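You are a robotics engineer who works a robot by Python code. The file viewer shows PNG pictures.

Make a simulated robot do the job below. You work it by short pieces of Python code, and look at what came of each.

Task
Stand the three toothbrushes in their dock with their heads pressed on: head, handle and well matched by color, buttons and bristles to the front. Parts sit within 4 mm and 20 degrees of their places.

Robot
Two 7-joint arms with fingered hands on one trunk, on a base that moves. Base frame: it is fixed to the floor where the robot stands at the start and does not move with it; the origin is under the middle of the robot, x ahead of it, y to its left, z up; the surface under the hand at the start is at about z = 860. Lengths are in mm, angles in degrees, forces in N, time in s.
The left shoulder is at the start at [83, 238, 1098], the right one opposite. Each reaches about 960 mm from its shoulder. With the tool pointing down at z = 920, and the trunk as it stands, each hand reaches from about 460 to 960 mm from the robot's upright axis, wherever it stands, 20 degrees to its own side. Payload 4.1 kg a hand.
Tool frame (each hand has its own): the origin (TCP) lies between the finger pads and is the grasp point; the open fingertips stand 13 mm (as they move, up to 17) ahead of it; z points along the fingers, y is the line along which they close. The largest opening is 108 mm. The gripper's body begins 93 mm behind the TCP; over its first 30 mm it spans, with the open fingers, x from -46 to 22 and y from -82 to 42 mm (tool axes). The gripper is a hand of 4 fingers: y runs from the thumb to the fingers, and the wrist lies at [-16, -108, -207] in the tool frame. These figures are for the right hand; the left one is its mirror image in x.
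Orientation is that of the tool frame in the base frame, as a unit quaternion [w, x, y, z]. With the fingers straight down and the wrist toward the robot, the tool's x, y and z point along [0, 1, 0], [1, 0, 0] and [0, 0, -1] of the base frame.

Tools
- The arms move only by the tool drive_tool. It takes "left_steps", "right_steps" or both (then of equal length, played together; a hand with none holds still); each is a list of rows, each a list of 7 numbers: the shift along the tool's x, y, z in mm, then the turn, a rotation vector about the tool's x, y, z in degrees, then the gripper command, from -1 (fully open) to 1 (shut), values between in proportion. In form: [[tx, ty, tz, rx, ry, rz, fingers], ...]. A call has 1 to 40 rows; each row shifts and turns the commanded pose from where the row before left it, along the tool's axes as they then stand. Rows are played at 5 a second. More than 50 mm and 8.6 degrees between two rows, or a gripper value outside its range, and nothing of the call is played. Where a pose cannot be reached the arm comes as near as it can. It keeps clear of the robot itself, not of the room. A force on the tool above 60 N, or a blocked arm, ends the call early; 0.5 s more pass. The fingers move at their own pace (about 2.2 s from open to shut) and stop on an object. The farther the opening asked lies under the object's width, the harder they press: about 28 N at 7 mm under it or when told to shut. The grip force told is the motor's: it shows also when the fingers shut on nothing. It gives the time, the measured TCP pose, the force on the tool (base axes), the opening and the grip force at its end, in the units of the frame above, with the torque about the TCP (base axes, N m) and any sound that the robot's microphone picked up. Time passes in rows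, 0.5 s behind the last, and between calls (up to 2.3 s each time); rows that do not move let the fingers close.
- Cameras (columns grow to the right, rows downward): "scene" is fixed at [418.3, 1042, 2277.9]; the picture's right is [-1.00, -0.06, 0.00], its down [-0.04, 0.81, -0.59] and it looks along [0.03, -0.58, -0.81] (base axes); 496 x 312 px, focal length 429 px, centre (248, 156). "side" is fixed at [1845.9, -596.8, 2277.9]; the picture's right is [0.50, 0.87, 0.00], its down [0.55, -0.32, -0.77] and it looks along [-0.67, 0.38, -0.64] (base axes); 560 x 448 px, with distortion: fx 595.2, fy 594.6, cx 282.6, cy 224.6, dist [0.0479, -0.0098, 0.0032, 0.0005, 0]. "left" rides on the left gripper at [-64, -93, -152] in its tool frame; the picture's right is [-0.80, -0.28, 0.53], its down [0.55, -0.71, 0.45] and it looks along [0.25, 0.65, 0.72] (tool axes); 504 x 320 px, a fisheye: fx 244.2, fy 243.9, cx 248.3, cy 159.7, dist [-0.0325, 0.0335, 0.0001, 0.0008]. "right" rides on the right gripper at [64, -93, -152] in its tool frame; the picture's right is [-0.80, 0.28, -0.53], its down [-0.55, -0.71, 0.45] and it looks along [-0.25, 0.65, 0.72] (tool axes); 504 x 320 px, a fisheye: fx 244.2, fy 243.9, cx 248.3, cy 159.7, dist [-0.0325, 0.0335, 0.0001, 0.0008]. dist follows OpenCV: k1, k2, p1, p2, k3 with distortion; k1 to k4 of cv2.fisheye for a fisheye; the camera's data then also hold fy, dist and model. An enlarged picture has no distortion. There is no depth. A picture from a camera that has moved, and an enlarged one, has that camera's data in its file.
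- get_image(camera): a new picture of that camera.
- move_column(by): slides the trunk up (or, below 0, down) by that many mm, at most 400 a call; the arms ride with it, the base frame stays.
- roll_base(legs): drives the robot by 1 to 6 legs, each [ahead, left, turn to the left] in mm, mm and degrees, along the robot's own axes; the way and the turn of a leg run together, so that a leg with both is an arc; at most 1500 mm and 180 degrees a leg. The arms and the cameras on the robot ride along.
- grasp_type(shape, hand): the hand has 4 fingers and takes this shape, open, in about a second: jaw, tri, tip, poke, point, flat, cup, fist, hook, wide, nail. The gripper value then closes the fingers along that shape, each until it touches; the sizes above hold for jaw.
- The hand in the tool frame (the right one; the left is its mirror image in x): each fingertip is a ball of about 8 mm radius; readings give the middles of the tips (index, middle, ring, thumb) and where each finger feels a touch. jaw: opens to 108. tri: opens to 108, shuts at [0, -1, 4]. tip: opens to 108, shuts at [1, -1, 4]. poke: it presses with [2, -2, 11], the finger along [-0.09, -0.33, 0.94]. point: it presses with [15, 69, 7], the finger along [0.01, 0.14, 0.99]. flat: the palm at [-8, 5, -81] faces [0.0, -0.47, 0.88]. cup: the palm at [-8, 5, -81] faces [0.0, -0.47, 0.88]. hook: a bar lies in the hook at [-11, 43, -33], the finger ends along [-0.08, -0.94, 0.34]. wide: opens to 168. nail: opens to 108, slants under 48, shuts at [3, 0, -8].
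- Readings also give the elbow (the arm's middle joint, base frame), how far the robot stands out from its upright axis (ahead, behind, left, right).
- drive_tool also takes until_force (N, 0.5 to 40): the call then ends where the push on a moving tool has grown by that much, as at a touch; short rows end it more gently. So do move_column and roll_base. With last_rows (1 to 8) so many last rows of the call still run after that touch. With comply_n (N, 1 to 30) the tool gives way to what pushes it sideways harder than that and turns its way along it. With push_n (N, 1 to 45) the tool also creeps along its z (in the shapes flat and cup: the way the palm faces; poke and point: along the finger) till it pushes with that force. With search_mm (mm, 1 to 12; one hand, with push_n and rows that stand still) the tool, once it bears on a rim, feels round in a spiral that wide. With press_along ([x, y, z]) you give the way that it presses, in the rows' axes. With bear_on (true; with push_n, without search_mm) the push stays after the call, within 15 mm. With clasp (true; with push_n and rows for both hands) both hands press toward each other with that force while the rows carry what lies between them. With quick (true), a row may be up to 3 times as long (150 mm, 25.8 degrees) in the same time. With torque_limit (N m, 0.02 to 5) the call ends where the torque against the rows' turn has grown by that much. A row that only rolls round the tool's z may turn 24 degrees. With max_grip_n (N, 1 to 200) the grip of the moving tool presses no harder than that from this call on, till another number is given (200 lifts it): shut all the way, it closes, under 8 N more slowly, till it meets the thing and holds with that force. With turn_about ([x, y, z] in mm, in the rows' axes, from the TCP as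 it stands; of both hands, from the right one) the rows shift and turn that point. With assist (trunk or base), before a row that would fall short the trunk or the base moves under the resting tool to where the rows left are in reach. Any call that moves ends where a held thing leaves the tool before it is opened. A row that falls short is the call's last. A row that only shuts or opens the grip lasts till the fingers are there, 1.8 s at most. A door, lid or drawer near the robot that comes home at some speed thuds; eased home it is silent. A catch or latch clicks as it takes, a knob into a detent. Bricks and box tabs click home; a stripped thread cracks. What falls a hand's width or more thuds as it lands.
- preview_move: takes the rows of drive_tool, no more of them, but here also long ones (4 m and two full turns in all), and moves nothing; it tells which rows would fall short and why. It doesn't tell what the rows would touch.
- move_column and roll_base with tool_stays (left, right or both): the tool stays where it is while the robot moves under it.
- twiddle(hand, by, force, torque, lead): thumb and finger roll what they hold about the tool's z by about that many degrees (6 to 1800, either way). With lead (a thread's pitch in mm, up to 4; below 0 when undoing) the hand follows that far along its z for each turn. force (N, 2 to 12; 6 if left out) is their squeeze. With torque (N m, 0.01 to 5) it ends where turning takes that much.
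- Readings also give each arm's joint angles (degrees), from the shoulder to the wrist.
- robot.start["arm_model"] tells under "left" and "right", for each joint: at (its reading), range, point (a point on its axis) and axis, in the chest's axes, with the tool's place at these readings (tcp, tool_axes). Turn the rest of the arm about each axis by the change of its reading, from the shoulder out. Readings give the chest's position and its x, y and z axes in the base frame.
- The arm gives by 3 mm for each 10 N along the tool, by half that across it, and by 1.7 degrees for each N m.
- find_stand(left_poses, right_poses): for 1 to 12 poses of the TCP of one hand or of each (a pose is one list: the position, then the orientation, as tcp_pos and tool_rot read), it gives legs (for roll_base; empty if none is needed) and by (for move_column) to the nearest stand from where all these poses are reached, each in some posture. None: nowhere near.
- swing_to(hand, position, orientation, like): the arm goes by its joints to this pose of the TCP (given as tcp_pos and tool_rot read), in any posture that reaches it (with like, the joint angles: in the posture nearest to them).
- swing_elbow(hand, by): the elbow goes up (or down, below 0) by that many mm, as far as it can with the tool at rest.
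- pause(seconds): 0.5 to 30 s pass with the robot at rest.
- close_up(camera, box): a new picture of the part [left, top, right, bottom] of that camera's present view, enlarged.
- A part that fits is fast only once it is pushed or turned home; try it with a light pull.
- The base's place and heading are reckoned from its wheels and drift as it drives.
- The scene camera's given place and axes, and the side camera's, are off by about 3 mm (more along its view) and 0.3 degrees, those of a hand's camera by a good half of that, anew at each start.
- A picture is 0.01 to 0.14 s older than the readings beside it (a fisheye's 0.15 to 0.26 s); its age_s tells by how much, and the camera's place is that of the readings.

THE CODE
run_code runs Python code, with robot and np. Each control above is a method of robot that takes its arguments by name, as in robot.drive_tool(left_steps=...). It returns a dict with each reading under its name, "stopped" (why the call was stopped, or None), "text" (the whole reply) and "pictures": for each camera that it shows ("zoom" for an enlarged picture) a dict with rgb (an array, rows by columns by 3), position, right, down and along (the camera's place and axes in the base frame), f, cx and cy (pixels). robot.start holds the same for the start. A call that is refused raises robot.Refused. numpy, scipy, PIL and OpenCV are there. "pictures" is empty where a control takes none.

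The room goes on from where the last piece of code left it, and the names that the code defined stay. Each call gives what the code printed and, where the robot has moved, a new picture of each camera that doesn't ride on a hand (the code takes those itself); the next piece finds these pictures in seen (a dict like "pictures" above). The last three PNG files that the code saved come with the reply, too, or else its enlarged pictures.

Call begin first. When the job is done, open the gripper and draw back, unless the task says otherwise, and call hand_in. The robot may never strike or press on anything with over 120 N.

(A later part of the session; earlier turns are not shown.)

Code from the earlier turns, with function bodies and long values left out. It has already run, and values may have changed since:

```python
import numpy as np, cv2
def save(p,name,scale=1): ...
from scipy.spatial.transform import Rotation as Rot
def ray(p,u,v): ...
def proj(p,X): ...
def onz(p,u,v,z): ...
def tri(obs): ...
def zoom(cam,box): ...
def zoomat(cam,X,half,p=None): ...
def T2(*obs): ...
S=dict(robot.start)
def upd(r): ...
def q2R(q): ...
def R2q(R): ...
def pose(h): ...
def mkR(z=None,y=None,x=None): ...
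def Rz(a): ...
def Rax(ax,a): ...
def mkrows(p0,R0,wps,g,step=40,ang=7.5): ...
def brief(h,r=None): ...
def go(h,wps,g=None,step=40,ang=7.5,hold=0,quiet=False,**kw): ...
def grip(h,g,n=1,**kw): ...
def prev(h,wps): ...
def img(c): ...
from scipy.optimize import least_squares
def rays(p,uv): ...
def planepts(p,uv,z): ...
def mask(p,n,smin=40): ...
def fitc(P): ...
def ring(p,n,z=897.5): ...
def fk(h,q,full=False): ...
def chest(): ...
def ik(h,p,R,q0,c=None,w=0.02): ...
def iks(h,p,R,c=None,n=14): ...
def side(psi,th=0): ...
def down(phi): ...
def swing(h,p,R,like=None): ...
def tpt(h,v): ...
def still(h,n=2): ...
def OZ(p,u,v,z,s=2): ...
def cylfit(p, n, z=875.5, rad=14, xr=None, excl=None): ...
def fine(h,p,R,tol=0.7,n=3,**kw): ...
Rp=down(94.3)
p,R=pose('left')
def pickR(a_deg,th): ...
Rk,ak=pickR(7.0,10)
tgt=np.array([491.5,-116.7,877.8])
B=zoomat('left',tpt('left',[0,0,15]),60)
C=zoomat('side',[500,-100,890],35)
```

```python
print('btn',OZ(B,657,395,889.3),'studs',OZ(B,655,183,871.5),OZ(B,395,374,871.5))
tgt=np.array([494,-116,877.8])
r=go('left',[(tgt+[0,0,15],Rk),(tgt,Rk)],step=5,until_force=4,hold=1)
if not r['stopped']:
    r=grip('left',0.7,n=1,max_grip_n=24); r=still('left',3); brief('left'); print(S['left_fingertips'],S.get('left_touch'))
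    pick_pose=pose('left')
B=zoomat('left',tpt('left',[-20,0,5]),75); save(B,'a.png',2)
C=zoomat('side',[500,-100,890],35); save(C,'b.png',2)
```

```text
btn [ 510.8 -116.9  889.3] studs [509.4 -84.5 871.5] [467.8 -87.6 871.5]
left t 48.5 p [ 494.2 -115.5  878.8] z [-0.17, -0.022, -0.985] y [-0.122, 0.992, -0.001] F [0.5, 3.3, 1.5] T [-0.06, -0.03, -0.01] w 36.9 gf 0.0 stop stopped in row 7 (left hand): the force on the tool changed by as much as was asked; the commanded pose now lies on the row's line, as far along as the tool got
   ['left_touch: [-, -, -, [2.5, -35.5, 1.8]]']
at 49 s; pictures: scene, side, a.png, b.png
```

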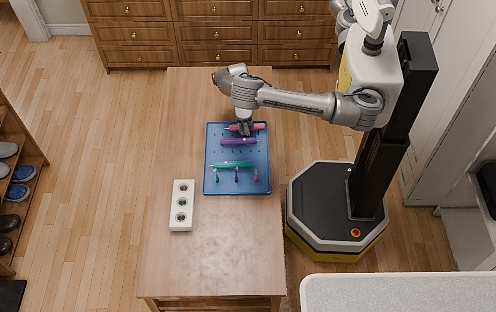

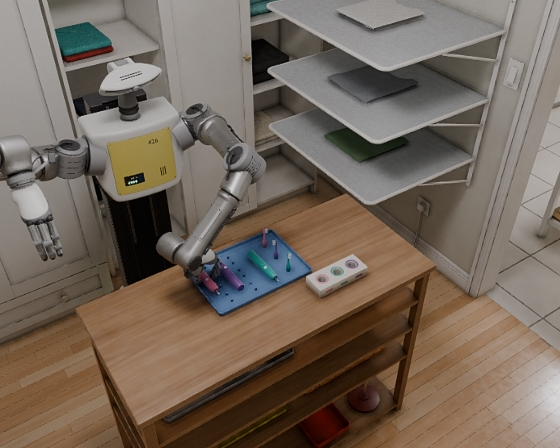

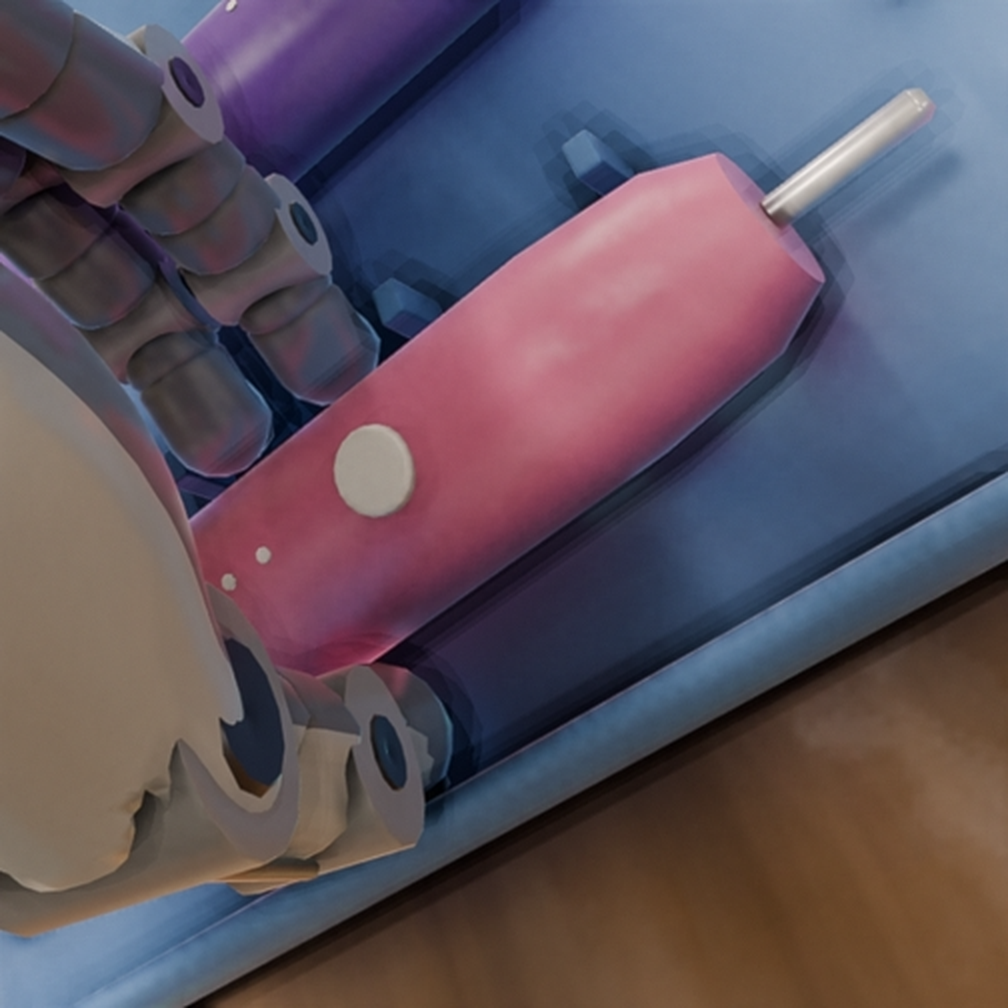

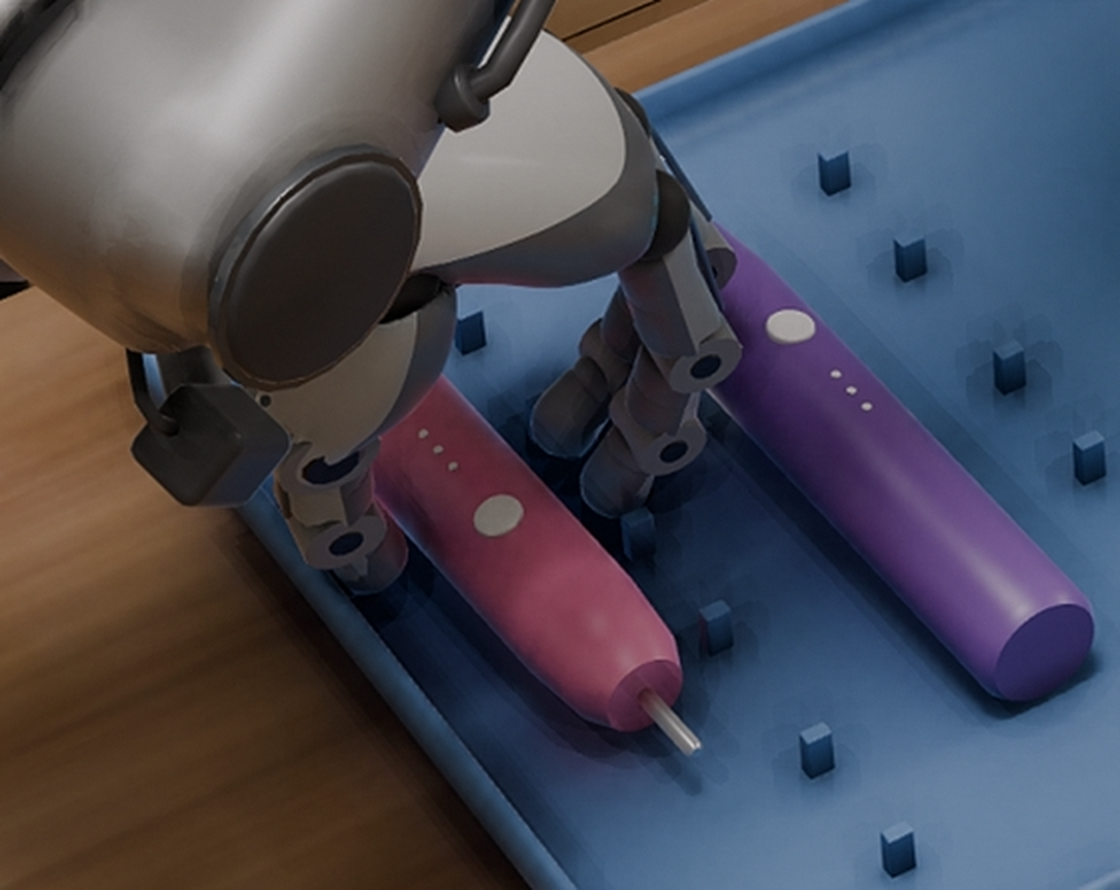

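```python
grip('left',0.38,n=2)
p,R=pose('left')
go('left',[(p+[0,0,-1.0],R)],until_force=4)
r=grip('left',0.7,n=1,max_grip_n=24); r=still('left',3); brief('left'); print(S['left_fingertips'],S.get('left_touch'))
pick_pose=pose('left'); p,R=pick_pose
go('left',[(p+[3,0,15],R)],step=5,quiet=True)
go('left',[(p+[20,0,80],R)],step=20,hold=3); print(S.get('left_mean force'))
B=zoomat('left',tpt('left',[-35,0,5]),75); save(B,'a.png',2)
C=zoomat('side',tpt('left',[0,0,0]),40); save(C,'b.png',2)
D=zoomat('scene',tpt('left',[0,0,0]),40); save(D,'c.png',2)
```

```text
left t 49.7 p [ 493.9 -115.7  879.5] z [-0.17, -0.022, -0.985] y [-0.122, 0.992, -0.001] F [-0.1, 1.1, 1.2] T [-0.03, 0.0, 0.01] w 31.8 gf 0.1 stop stopped in row 2 (left hand): the held thing left the tool; the commanded pose is now the measured one
left t 50.1 p [ 494.  -115.9  879.3] z [-0.17, -0.02, -0.985] y [-0.122, 0.993, 0.001] F [0.1, 1.3, 4.8] T [0.14, -0.02, -0.02] w 31.6 gf 0.1 stop None
   ['left_touch: [[-13.3, 24.8, 13.3], -, -, -]']
left t 51.4 p [ 494.9 -116.2  878.1] z [-0.169, -0.019, -0.986] y [-0.124, 0.992, 0.003] F [0.5, 1.6, 2.6] T [0.11, 0.02, 0.0] w 21.6 gf 23.8 stop None
left t 52.5 p [ 495.  -116.4  878.2] z [-0.169, -0.019, -0.986] y [-0.124, 0.992, 0.003] F [1.0, 2.1, 3.2] T [0.09, -0.06, 0.0] w 21.2 gf 20.5 stop None
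[[-8.8, 18.9, 3.1], [9.1, 18.3, 4.1], [27.0, -5.2, -70.6], [0.6, -16.9, 2.9]] [[-9.4, 16.0, 6.5], [8.5, 14.9, 4.3], None, [1.3, -12.5, 3.2]]
left t 55.7 p [ 516.  -116.4  956.6] z [-0.17, -0.021, -0.985] y [-0.124, 0.992, 0.001] F [-0.1, 0.3, -1.0] T [0.01, -0.02, 0.02] w 21.4 gf 20.9 stop None
   ['left_touch: [[-8.5, 14.0, 3.9], [8.8, 12.8, 3.6], -, [0.9, -13.5, 3.1]]']
[0.12, -0.08, -0.42]
at 56 s; pictures: scene, side, a.png, b.png, c.png
```

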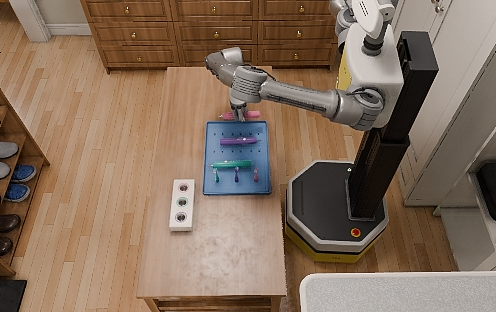

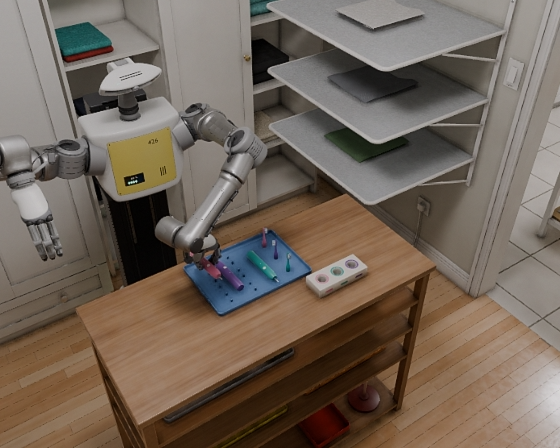

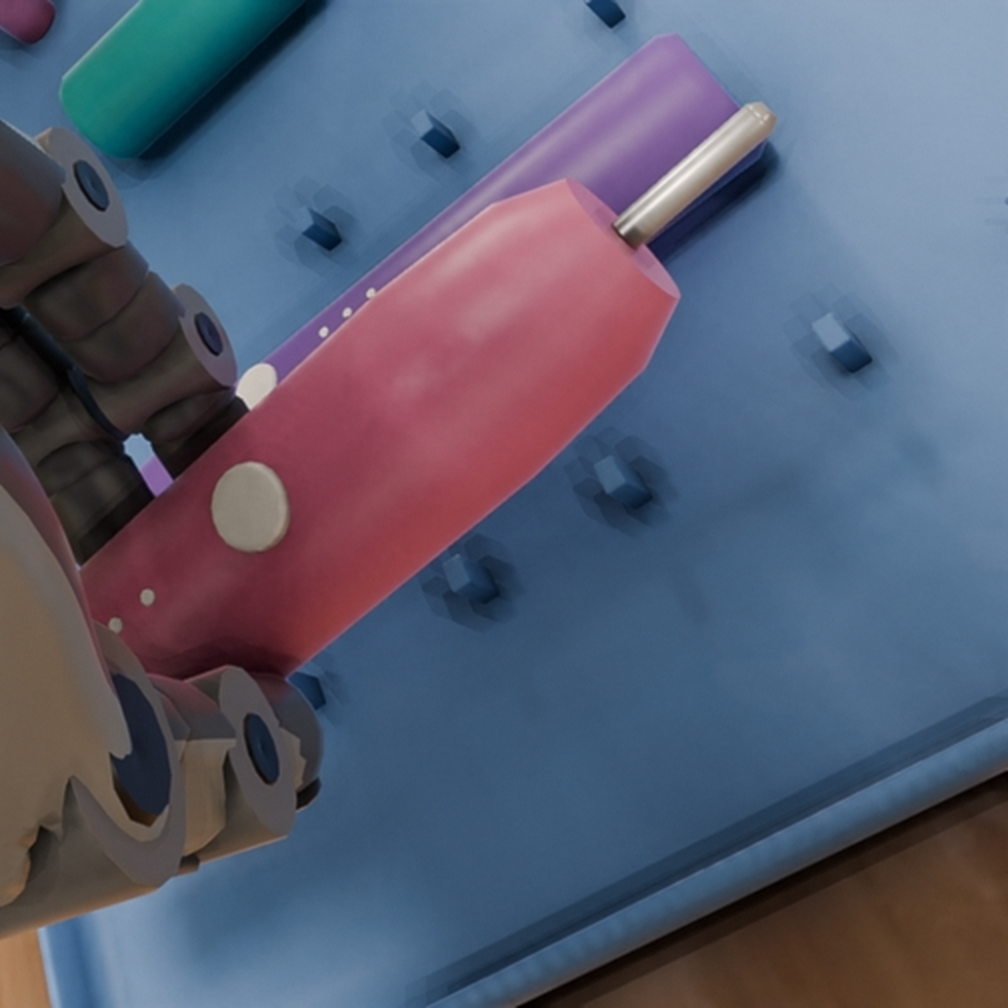

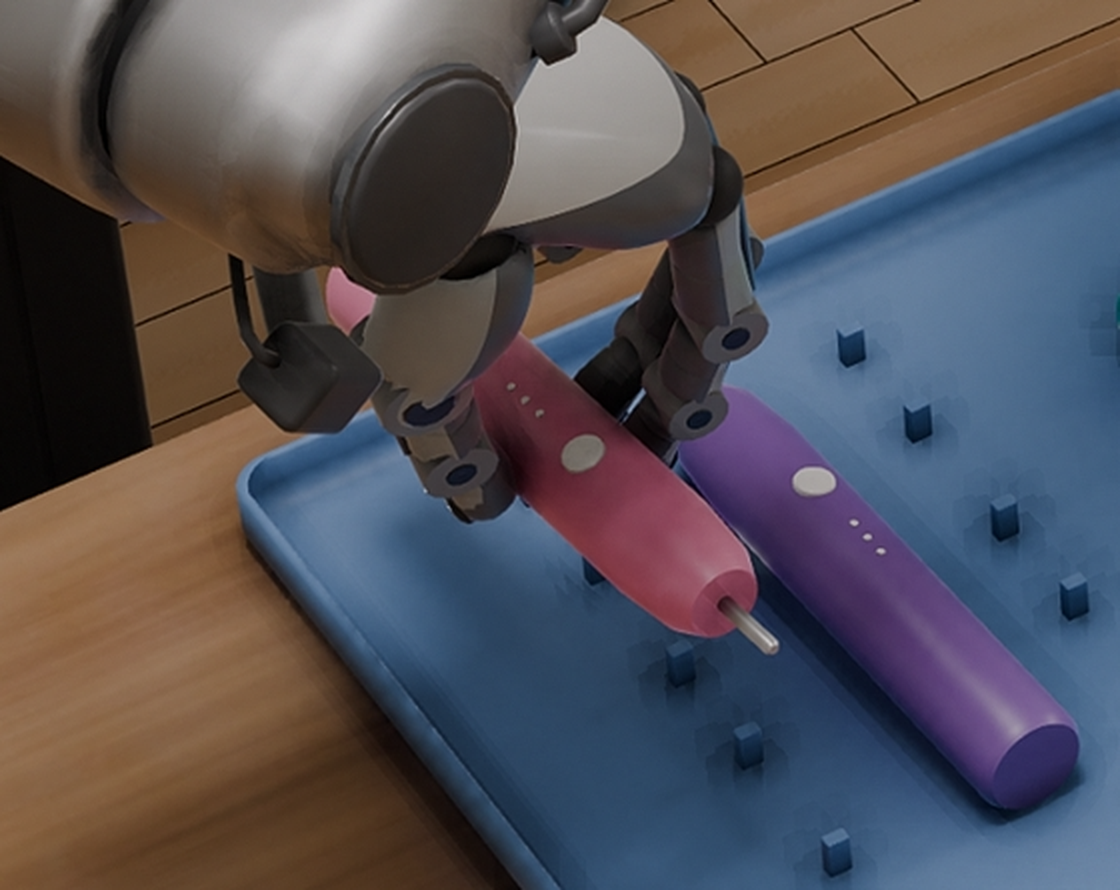

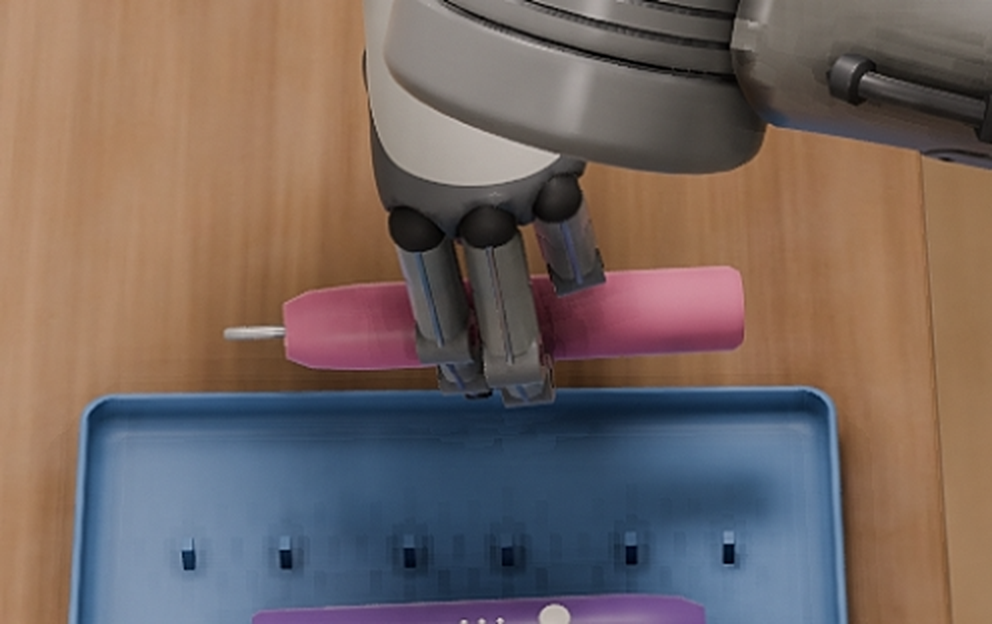

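```python
p,R=pose('left')
tip=T2((B,763,113),(C,771,647),(D,225,334)); sh=T2((B,627,233),(C,724,603),(D,286,332)); bt=T2((B,250,507),(C,583,453))
for n,v in (('tip',tip),('sh',sh),('btn',bt)): print(n,v,R.T@(v[0]-p))
print(T2((B,763,113),(C,771,647)),T2((B,627,233),(C,724,603)))
a_t=R.T@(tip[0]-p)-np.array([0,0,3.3]); a_t/=np.linalg.norm(a_t); print(np.round(a_t,3).tolist(), np.degrees(np.arctan2(-a_t[2],-a_t[0])))
def upright(a_t,psi):
    # tool rotation with the held axis a_t vertical and tool z heading psi
    zt=np.array([0,0,1.]); h=zt-a_t*(zt@a_t); h/=np.linalg.norm(h)
    Bt=np.stack([h,np.cross(a_t,h),a_t],1)
    return Rz(psi)@Bt.T
def trace(h,wps,q=None):
    q=np.array(S[h+'_joint angles']) if q is None else q
    p0,R0=pose(h)
    for p1,R1 in wps:
        rv=Rot.from_matrix(R0.T@R1).as_rotvec(); n=max(2,int(np.degrees(np.linalg.norm(rv))/15),int(np.linalg.norm(np.array(p1)-p0)/80))
        for i in range(1,n+1):
            r=ik(h,p0+(np.array(p1)-p0)*i/n,R0@Rot.from_rotvec(rv*i/n).as_matrix(),q); q=r[0]; print('  ',q.round(),round(r[1],1),r[2].round(),r[3].round())
        p0,R0=np.array(p1,float),R1
wps=[([560,-20,1080],R),([690,190,1090],upright(a_t,-40)),([705,208,1040],upright(a_t,-80))]
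trace('left',wps)
print(prev('left',wps)['text'])
```

```text
tip (array([ 603.1, -101.3,  959.1]), [1.2, 1.9, 1.5]) [-86.6   4.1 -17.6]
sh (array([ 583.9, -104.2,  957.9]), [1.2, 1.8, 1.1]) [-67.7   3.7 -13.1]
btn (array([ 536.9, -118.1,  973.3]), [0.9, 0.9]) [-17.4  -4.3 -20. ]
(array([ 603.3, -102.7,  961. ]), [1.2, 1.2]) (array([ 585.1, -105.9,  960.7]), [1.1, 1.1])
[-0.971, 0.046, -0.234] 13.56179577832506
   [ 109.   33. -107.   83.  -68.  104.  -25.] 0.0 [ 452.  110. 1352.] [ 571. -173. 1225.]
   [ 113.   40. -107.   82.  -69.  108.  -34.] 0.0 [ 432.  148. 1386.] [ 593. -125. 1287.]
   [ 115.   49. -106.   94.  -80.   97.  -31.] 0.0 [ 405.  202. 1405.] [ 550.  -76. 1295.]
   [ 115.   59. -106.  105.  -94.   87.  -27.] 0.0 [ 373.  257. 1409.] [ 511.  -19. 1287.]
   [ 114.   69. -106.  114. -110.   76.  -22.] 0.0 [ 337.  311. 1398.] [ 478.   43. 1262.]
   [ 109.   78. -106.  121. -130.   65.  -16.] 0.0 [ 298.  360. 1374.] [ 457.  109. 1224.]
   [ 100.   85. -104.  124. -154.   53.   -6.] 0.0 [ 263.  396. 1341.] [ 451.  175. 1174.]
   [  28.   79.  -24.  116. -163.   39.  -32.] 0.1 [ 198.  444. 1147.] [ 463.  240. 1118.]
   [  42.   86.  -48.  101. -163.    2.  -27.] 0.0 [ 208.  445. 1203.] [ 501.  324. 1093.]
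   [  61.   81.  -75.   79. -163.  -33.  -27.] 0.0 [ 266.  421. 1221.] [ 563.  392. 1068.]
every row is in reach
left fingertips at the last pose, as now bent (base frame): [[724.0, 205.0, 1050.0], [723.0, 209.0, 1033.0], [688.0, 281.0, 1032.0], [687.0, 202.0, 1039.0]]
at 56 s; pictures: scene, side
```

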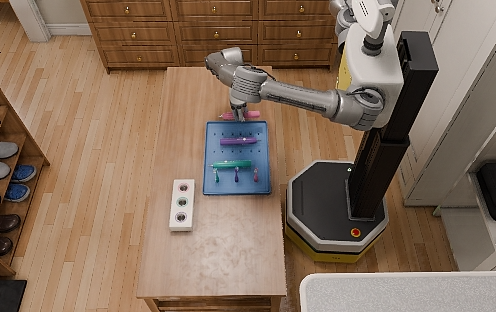

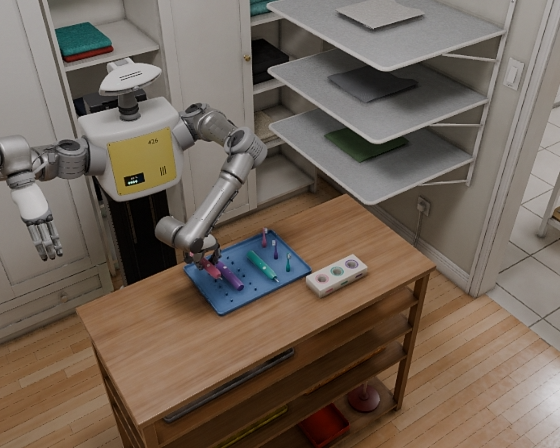

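```python
a_t=np.array([-0.968,0.035,-0.247]); a_t/=np.linalg.norm(a_t)
go('left',[([570,0,1100],R)],step=30)
Ru=upright(a_t,-80)
sol=ik('left',[705,208,1090],Ru,[78,80,-100,80,-120,-35,-55]); print(sol)
r=swing('left',[705,208,1090],Ru,sol[0]); print(S.get('left_touch'))
C=zoomat('side',[705,208,1040],75); save(C,'b.png',2)
D=zoomat('scene',[705,208,1040],70); save(D,'c.png',2)
save(img('left'),'a.png',2)
```

```text
left t 57.8 p [ 569.1    0.1 1102.1] z [-0.17, -0.021, -0.985] y [-0.124, 0.992, 0.001] F [-0.4, -0.7, -1.1] T [0.02, 0.0, 0.02] w 21.4 gf 20.2 stop None
   ['left_touch: [[-9.2, 14.2, 1.6], [9.2, 13.4, 4.1], -, [1.0, -13.5, 2.7]]']
(array([  91.3,   82. , -114.1,   77.3, -140.9,  -39.4,  -36.9]), np.float64(0.011516497551617818), array([ 283.5,  397.7, 1304.1]), array([ 563.4,  391.7, 1121.7]), 23.1322777066201)
Traceback (most recent call last):
  File "code25", line 6, in <module>
    r=swing('left',[705,208,1090],Ru,sol[0]); print(S.get('left_touch'))
  File "code11", line 5, in swing
    r=upd(robot.swing_to(hand=h,position=[float(v) for v in p],orientation=R2q(R),**kw)); brief(h); print('  q',S[h+'_joint angles'],'elbow',S[h+'_elbow'],'chest',S['chest position']); return r
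          ~~~~~~~~~~~~~~^^^^^^^^^^^^^^^^^^^^^^^^^^^^^^^^^^^^^^^^^^^^^^^^^^^^^^^^^^^^^^^
Refused: it found no way there; nothing moved
at 58 s; pictures: scene, side
```

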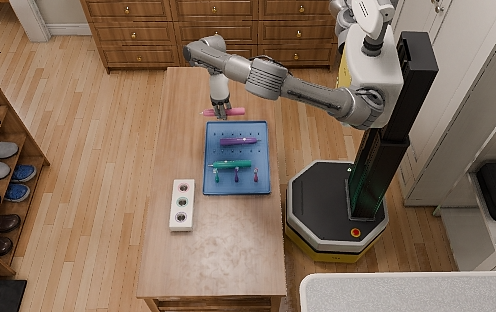

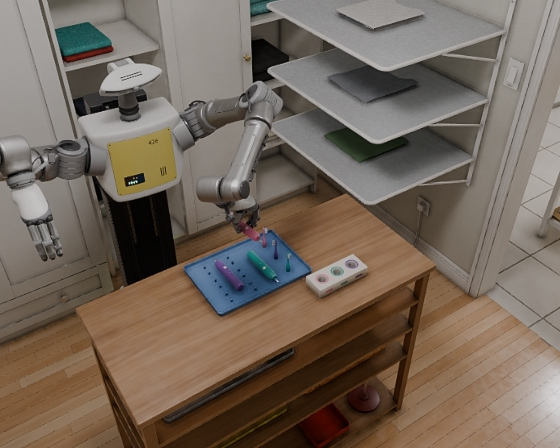

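```python
def jpath(h,q1,p1,n=6,bump=0):
    q0=np.array(S[h+'_joint angles']); cp,cR=chest(); p0,R0=pose(h); w=[]
    for i in range(1,n+1):
        s=i/n; q=q0+(np.array(q1)-q0)*s; pp,RR=fk(h,q)
        w.append((p0+(np.array(p1)-p0)*s+[0,0,bump*np.sin(np.pi*s)],cR@RR)); print(q.round(),(cR@pp+cp).round())
    return w
w=jpath('left',sol[0],[705,208,1090]); w[-1]=(w[-1][0],Ru)
trace('left',w)
print(prev('left',w)['text'])
```

```text
[ 115.   48. -115.   81.  -77.   81.  -38.] [ 675.   28. 1062.]
[ 110.   55. -115.   80.  -90.   57.  -38.] [ 766.   64. 1056.]
[ 105.   62. -115.   79. -103.   33.  -38.] [ 821.  104. 1072.]
[ 101.   68. -114.   79. -115.    9.  -38.] [ 829.  141. 1092.]
[  96.   75. -114.   78. -128.  -15.  -37.] [ 788.  174. 1100.]
[  91.   82. -114.   77. -141.  -39.  -37.] [ 705.  208. 1090.]
   [ 120.   49. -114.   89.  -70.   95.  -35.] 0.0 [ 393.  193. 1428.] [ 571.  -65. 1320.]
   [ 121.   57. -112.   98.  -77.   85.  -30.] 0.0 [ 368.  239. 1431.] [ 539.  -23. 1321.]
   [ 120.   64. -112.  105.  -86.   76.  -26.] 0.0 [ 343.  279. 1427.] [ 510.   17. 1311.]
   [ 119.   71. -112.  112.  -97.   68.  -22.] 0.0 [ 318.  316. 1416.] [ 485.   57. 1293.]
   [ 117.   77. -112.  116. -108.   59.  -20.] 0.0 [ 294.  347. 1400.] [ 467.   96. 1269.]
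   [ 113.   82. -111.  119. -121.   50.  -17.] 0.0 [ 270.  375. 1380.] [ 455.  137. 1240.]
   [ 108.   87. -110.  119. -133.   39.  -16.] 0.0 [ 249.  395. 1361.] [ 454.  178. 1212.]
   [ 101.   90. -107.  118. -147.   29.  -11.] 0.0 [ 234.  410. 1341.] [ 459.  220. 1183.]
   [  93.   92. -101.  114. -159.   16.   -8.] 0.0 [ 225.  421. 1322.] [ 475.  264. 1162.]
   [  73.   92.  -82.  106. -163.    2.  -13.] 0.0 [ 219.  433. 1283.] [ 497.  308. 1141.]
   [  71.   89.  -81.   95. -163.  -15.  -18.] 0.0 [ 233.  430. 1271.] [ 528.  351. 1130.]
   [  73.   85.  -84.   82. -163.  -32.  -22.] 0.0 [ 259.  420. 1262.] [ 563.  392. 1122.]
every row is in reach
left fingertips at the last pose, as now bent (base frame): [[725.0, 205.0, 1097.0], [724.0, 209.0, 1080.0], [689.0, 282.0, 1080.0], [687.0, 202.0, 1087.0]]
at 58 s; pictures: scene, side
```

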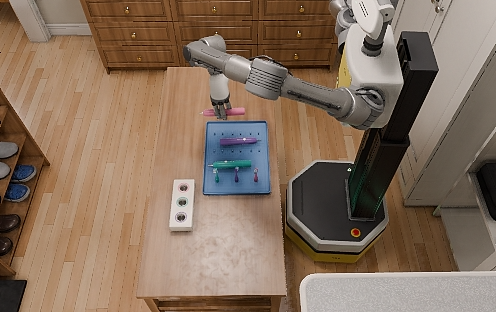

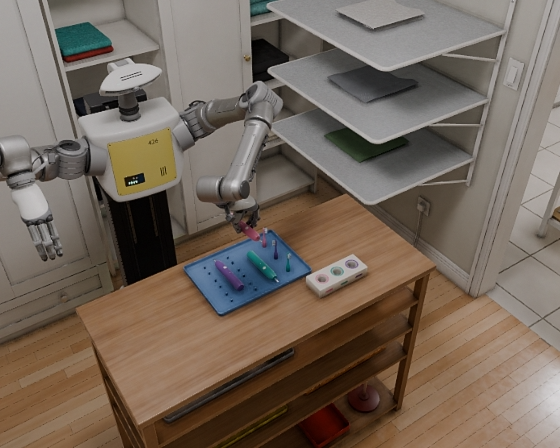

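```python
def jpath2(h,q1,p1,R1,n=8,bump=0,blend=0.8):
    q0=np.array(S[h+'_joint angles']); cp,cR=chest(); p0,R0=pose(h); w=[]
    for i in range(1,n+1):
        s=i/n; q=q0+(np.array(q1)-q0)*s; pp,RR=fk(h,q)
        pl=p0+(np.array(p1)-p0)*s
        w.append((pl*(1-blend)+blend*(cR@pp+cp)+[0,0,bump*np.sin(np.pi*s)],cR@RR))
    w[-1]=(np.array(p1,float),R1)
    return w
w=jpath2('left',sol[0],[705,208,1090],Ru,bump=25)
t=prev('left',w)['text']; print(t)
if t.startswith('every'):
    go('left',w,step=30,ang=7,hold=2); print(S['left_joint angles'],S['left_elbow'])
C=zoomat('side',[705,208,1040],75); save(C,'b.png',2)
D=zoomat('scene',[705,208,1040],70); save(D,'c.png',2)
save(img('left'),'a.png',2)
```

```text
every row is in reach
left fingertips at the last pose, as now bent (base frame): [[725.0, 205.0, 1098.0], [724.0, 209.0, 1080.0], [689.0, 282.0, 1080.0], [687.0, 202.0, 1087.0]]
left t 64.0 p [ 703.6  208.5 1090.5] z [0.166, -0.955, -0.246] y [0.986, 0.162, 0.039] F [0.8, 0.2, -0.7] T [0.03, 0.0, 0.01] w 21.4 gf 19.5 stop None
   ['left_touch: [[-9.9, 14.1, 2.3], [8.1, 13.9, 3.5], -, [1.5, -13.6, 2.9]]']
[93.8, 81.9, -117.9, 77.8, -138.1, -40.3, -39.1] [283.5, 394.8, 1310.9]
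at 64 s; pictures: scene, side, b.png, c.png, a.png
```

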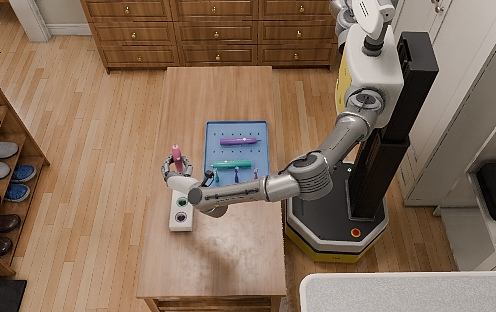

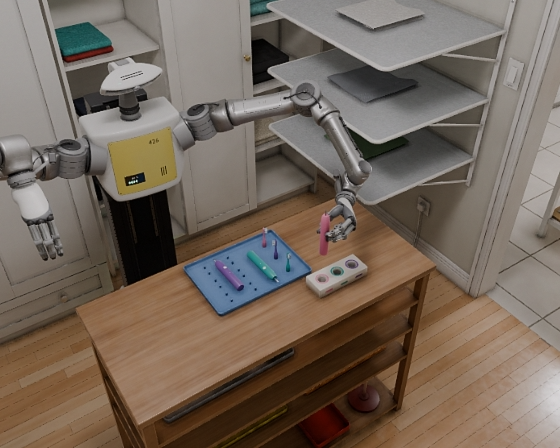

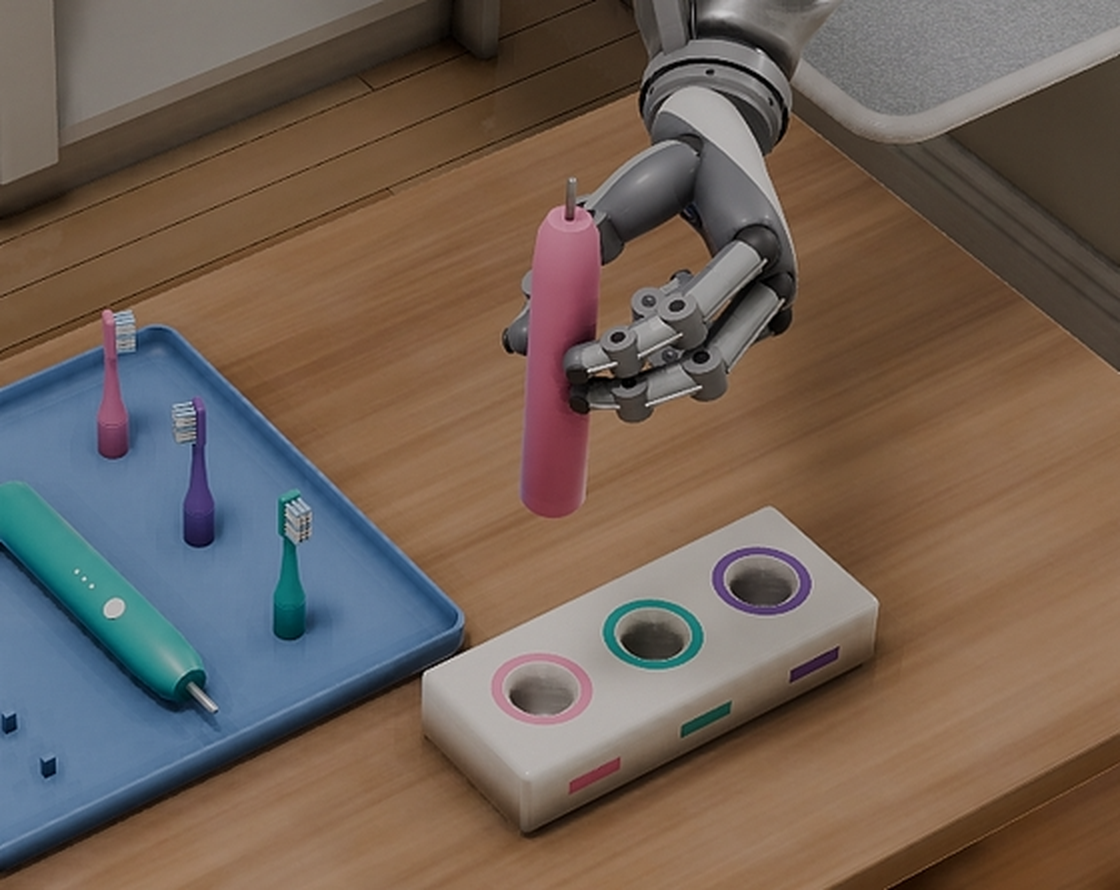

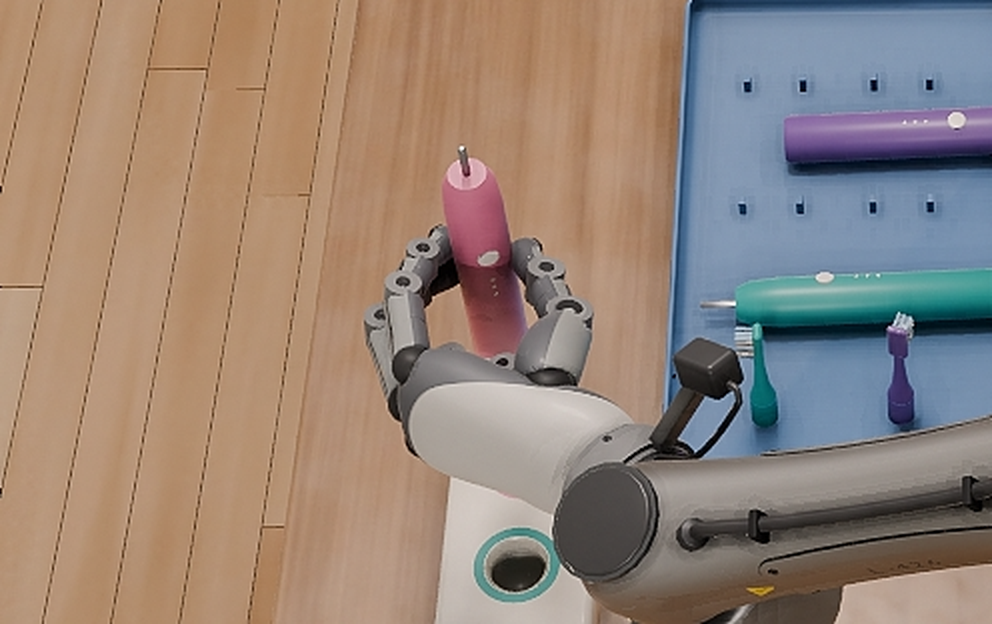

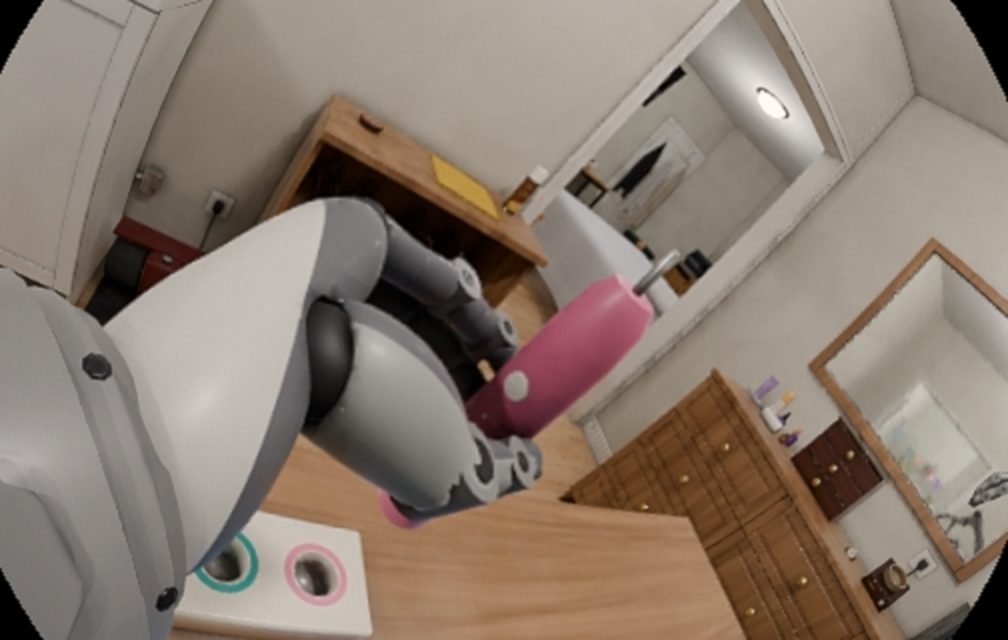

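```python
def edge_plane(p,n,vr,smin=50):
    # plane through the camera holding the silhouette's mid line, rows vr
    m=mask(p,n,smin); N,lab,st,_=cv2.connectedComponentsWithStats(m); pts=[]
    for v in vr:
        u=np.nonzero(m[v])[0]
        if len(u): pts.append(((u.min()+u.max())/2,v,u.max()-u.min()+1))
    return np.array(pts)
p,R=pose('left')
tip=T2((C,572,180),(D,463,148)); sh=T2((C,569,216),(D,466,174)); print(tip,sh,R.T@(tip[0]-p),R.T@(sh[0]-p))
# base lies 170 from the tip along the side camera's ray; scene gives the other direction
def fitaxis(tipX,obs):
    def f(x):
        a=np.array([x[0],x[1],1]); a/=np.linalg.norm(a); e=[]
        for cam,u,v in obs:
            o,d=ray(cam,u/2,v/2); nn=np.cross(d,a); nn/=np.linalg.norm(nn); e.append((tipX-o)@nn)
        return e
    x=least_squares(f,[0,0]).x; a=np.array([x[0],x[1],1]); return a/np.linalg.norm(a)
aw=fitaxis(tip[0],[(C,553,490),(D,498,335)]); print(np.round(aw,3).tolist(), np.round(R.T@aw,3).tolist())
a_t=R.T@aw; base_t=R.T@(tip[0]-169.5*aw-p); print(base_t, proj(C,tip[0]-169.5*aw)*2)
WELL={'pink':np.array([706.5,207,897.5]),'teal':np.array([702.2,269.3,897.5]),'purple':np.array([697.8,331.5,897.5])}
Ru=upright(a_t,-85)
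tg=WELL['pink']+[0,0,12]-Ru@base_t
go('left',[(tg,Ru)],step=25,hold=2)
C=zoomat('side',WELL['pink']+[0,0,20],24); save(C,'b.png',2)
B=zoomat('left',WELL['pink']+[0,0,10],45); save(B,'a.png',2)
D=zoomat('scene',WELL['pink']+[0,0,60],50); save(D,'c.png',2)
```

```text
(array([ 700.5,  210.3, 1177.6]), [1.4, 1.4]) (array([ 701. ,  210.5, 1158.9]), [2.2, 2.2]) [-83.9   0.6 -23.7] [-65.8   0.4 -19.1]
[-0.046, 0.044, 0.998] [-0.955, 0.0, -0.295]
[78.1  0.6 26.4] [[551.3 510. ]]
left t 65.7 p [706.4 208.5 990.9] z [0.088, -0.951, -0.295] y [0.996, 0.094, -0.004] F [-0.3, 0.2, -2.4] T [0.01, 0.01, -0.03] w 21.4 gf 20.3 stop None
   ['left_touch: [[-10.3, 14.1, 2.3], [8.8, 13.8, 3.7], -, [1.2, -12.7, 2.9]]']
at 66 s; pictures: scene, side, b.png, a.png, c.png
```

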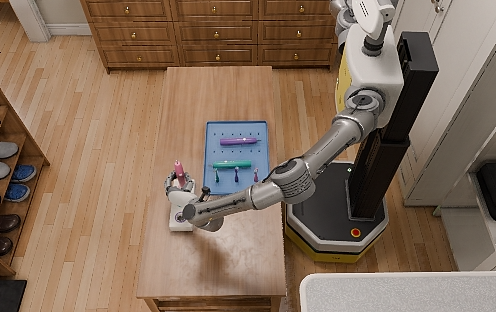

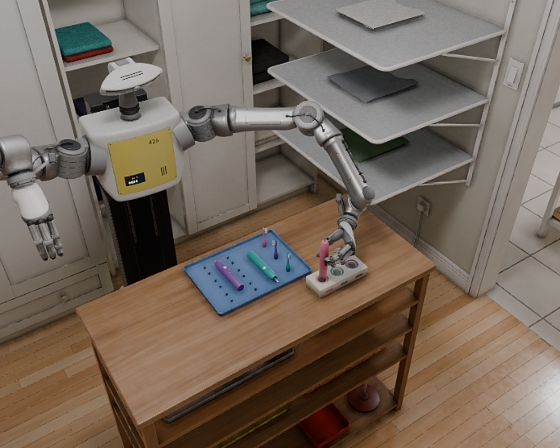

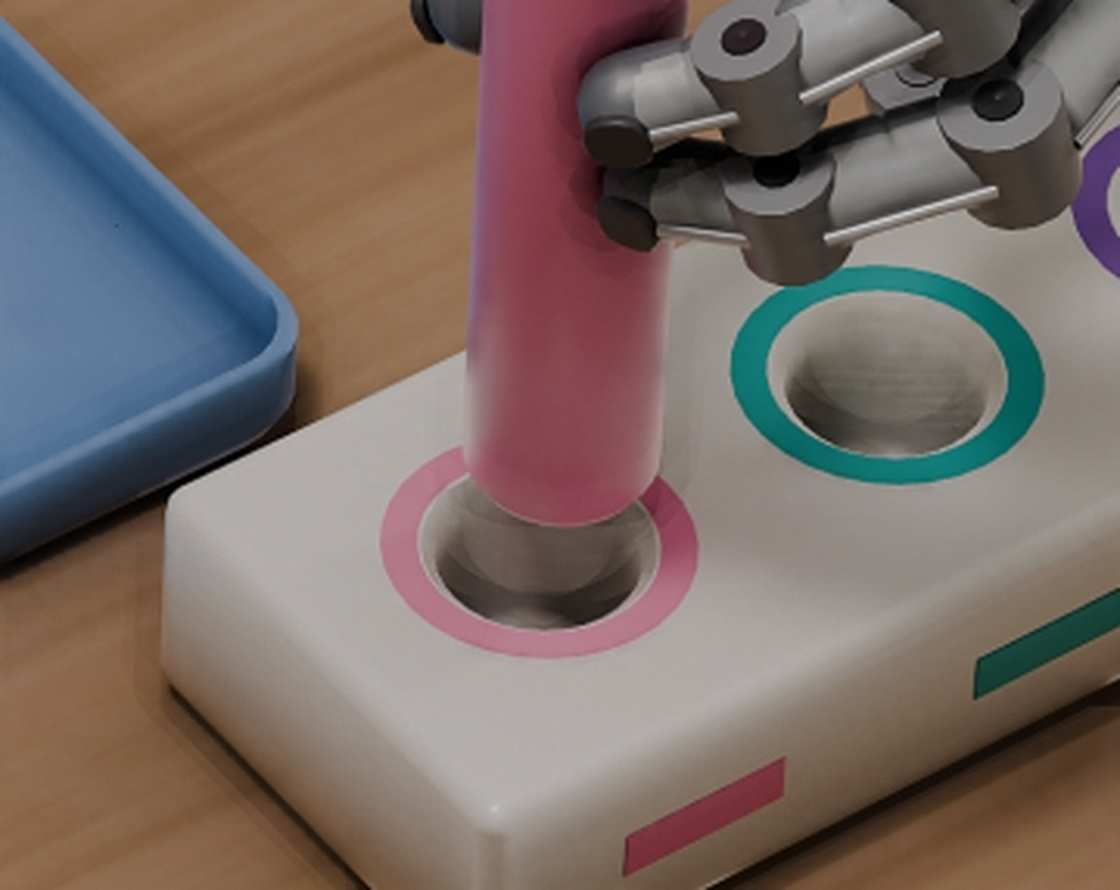

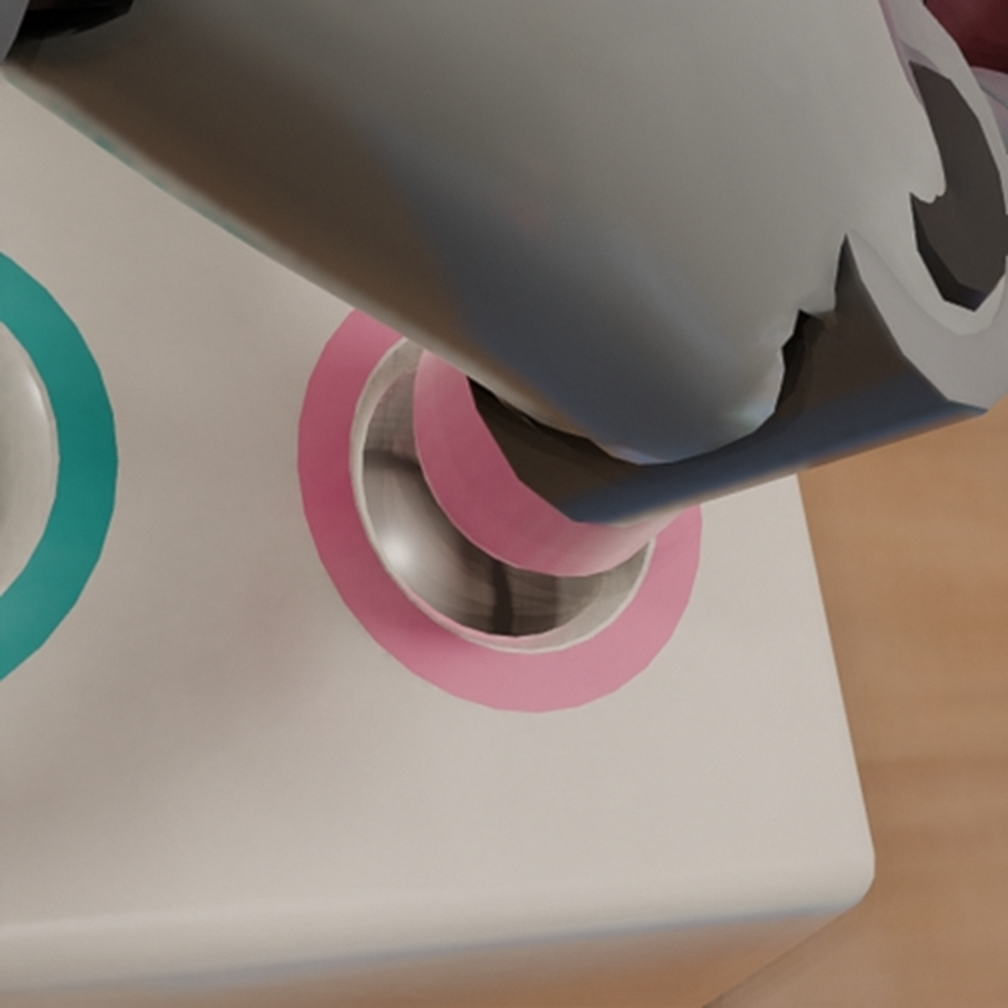

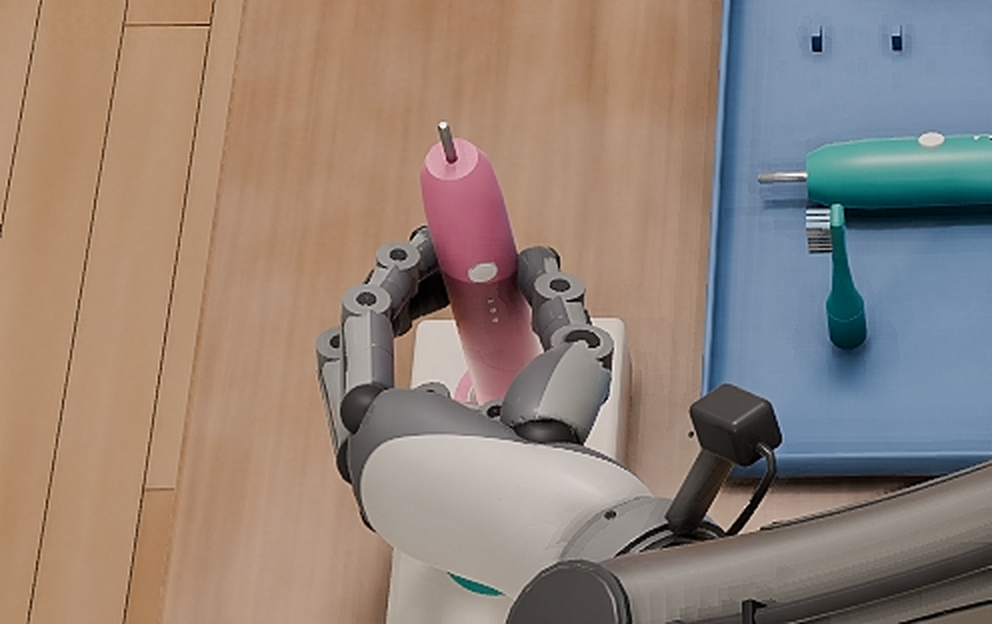

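```python
def fitc_r(P,r,c0):
    s=least_squares(lambda c:np.linalg.norm(P[:,:2]-c,axis=1)-r,c0); return s.x,np.std(s.fun)
def rel(views,rb=13.9):
    # views: (cam, ring outer pts, foot pts)
    cs=[]
    for cam,rp,fp in views:
        c,rr,e=fitc(planepts(cam,np.array(rp)/2,897.5)); cs.append(c); print('ring',c,round(rr,1),round(e,2))
    def f(x):
        e=[]
        for (cam,rp,fp),c in zip(views,cs):
            P=planepts(cam,np.array(fp)/2,x[2]); e+=list(np.linalg.norm(P[:,:2]-c-x[:2],axis=1)-rb)
        return e
    s=least_squares(f,[0,0,910]); print('foot offset',s.x,np.round(s.fun,1)); return s.x,cs
x,cs=rel([(C,[(380,543),(420,617),(540,657),(660,620),(698,552),(430,461),(670,485)],[(468,468),(495,505),(565,526),(620,513),(655,478)]),
     (B,[(298,450),(335,575),(420,672),(540,712),(650,660),(702,520),(325,348)],[(413,410),(428,478),(490,553),(570,576),(630,560)])])
```

```text
ring [705.  205.4] 22.4 0.17
ring [710.4 204.8] 22.5 0.17
foot offset [ -2.4   4.3 910.9] [-0.7 -0.1  0.3  0.1  0.1 -0.2 -0.1  0.1  0.1  0.6]
at 66 s; pictures: none, as the robot has not moved
```

```python
p,R=pose('left')
tg=p+[2.4,-4.3,-9]
fine('left',tg,Ru,tol=0.8)
C=zoomat('side',WELL['pink']+[0,0,20],24); save(C,'b.png',2)
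B=zoomat('left',WELL['pink']+[0,0,10],45); save(B,'a.png',2)
```

```text
left t 68.4 p [707.2 205.  981.9] z [0.086, -0.953, -0.292] y [0.996, 0.09, 0.002] F [0.1, -0.4, -0.2] T [-0.01, -0.01, -0.03] w 21.1 gf 20.0 stop None
at 68 s; pictures: scene, side, b.png, a.png
```

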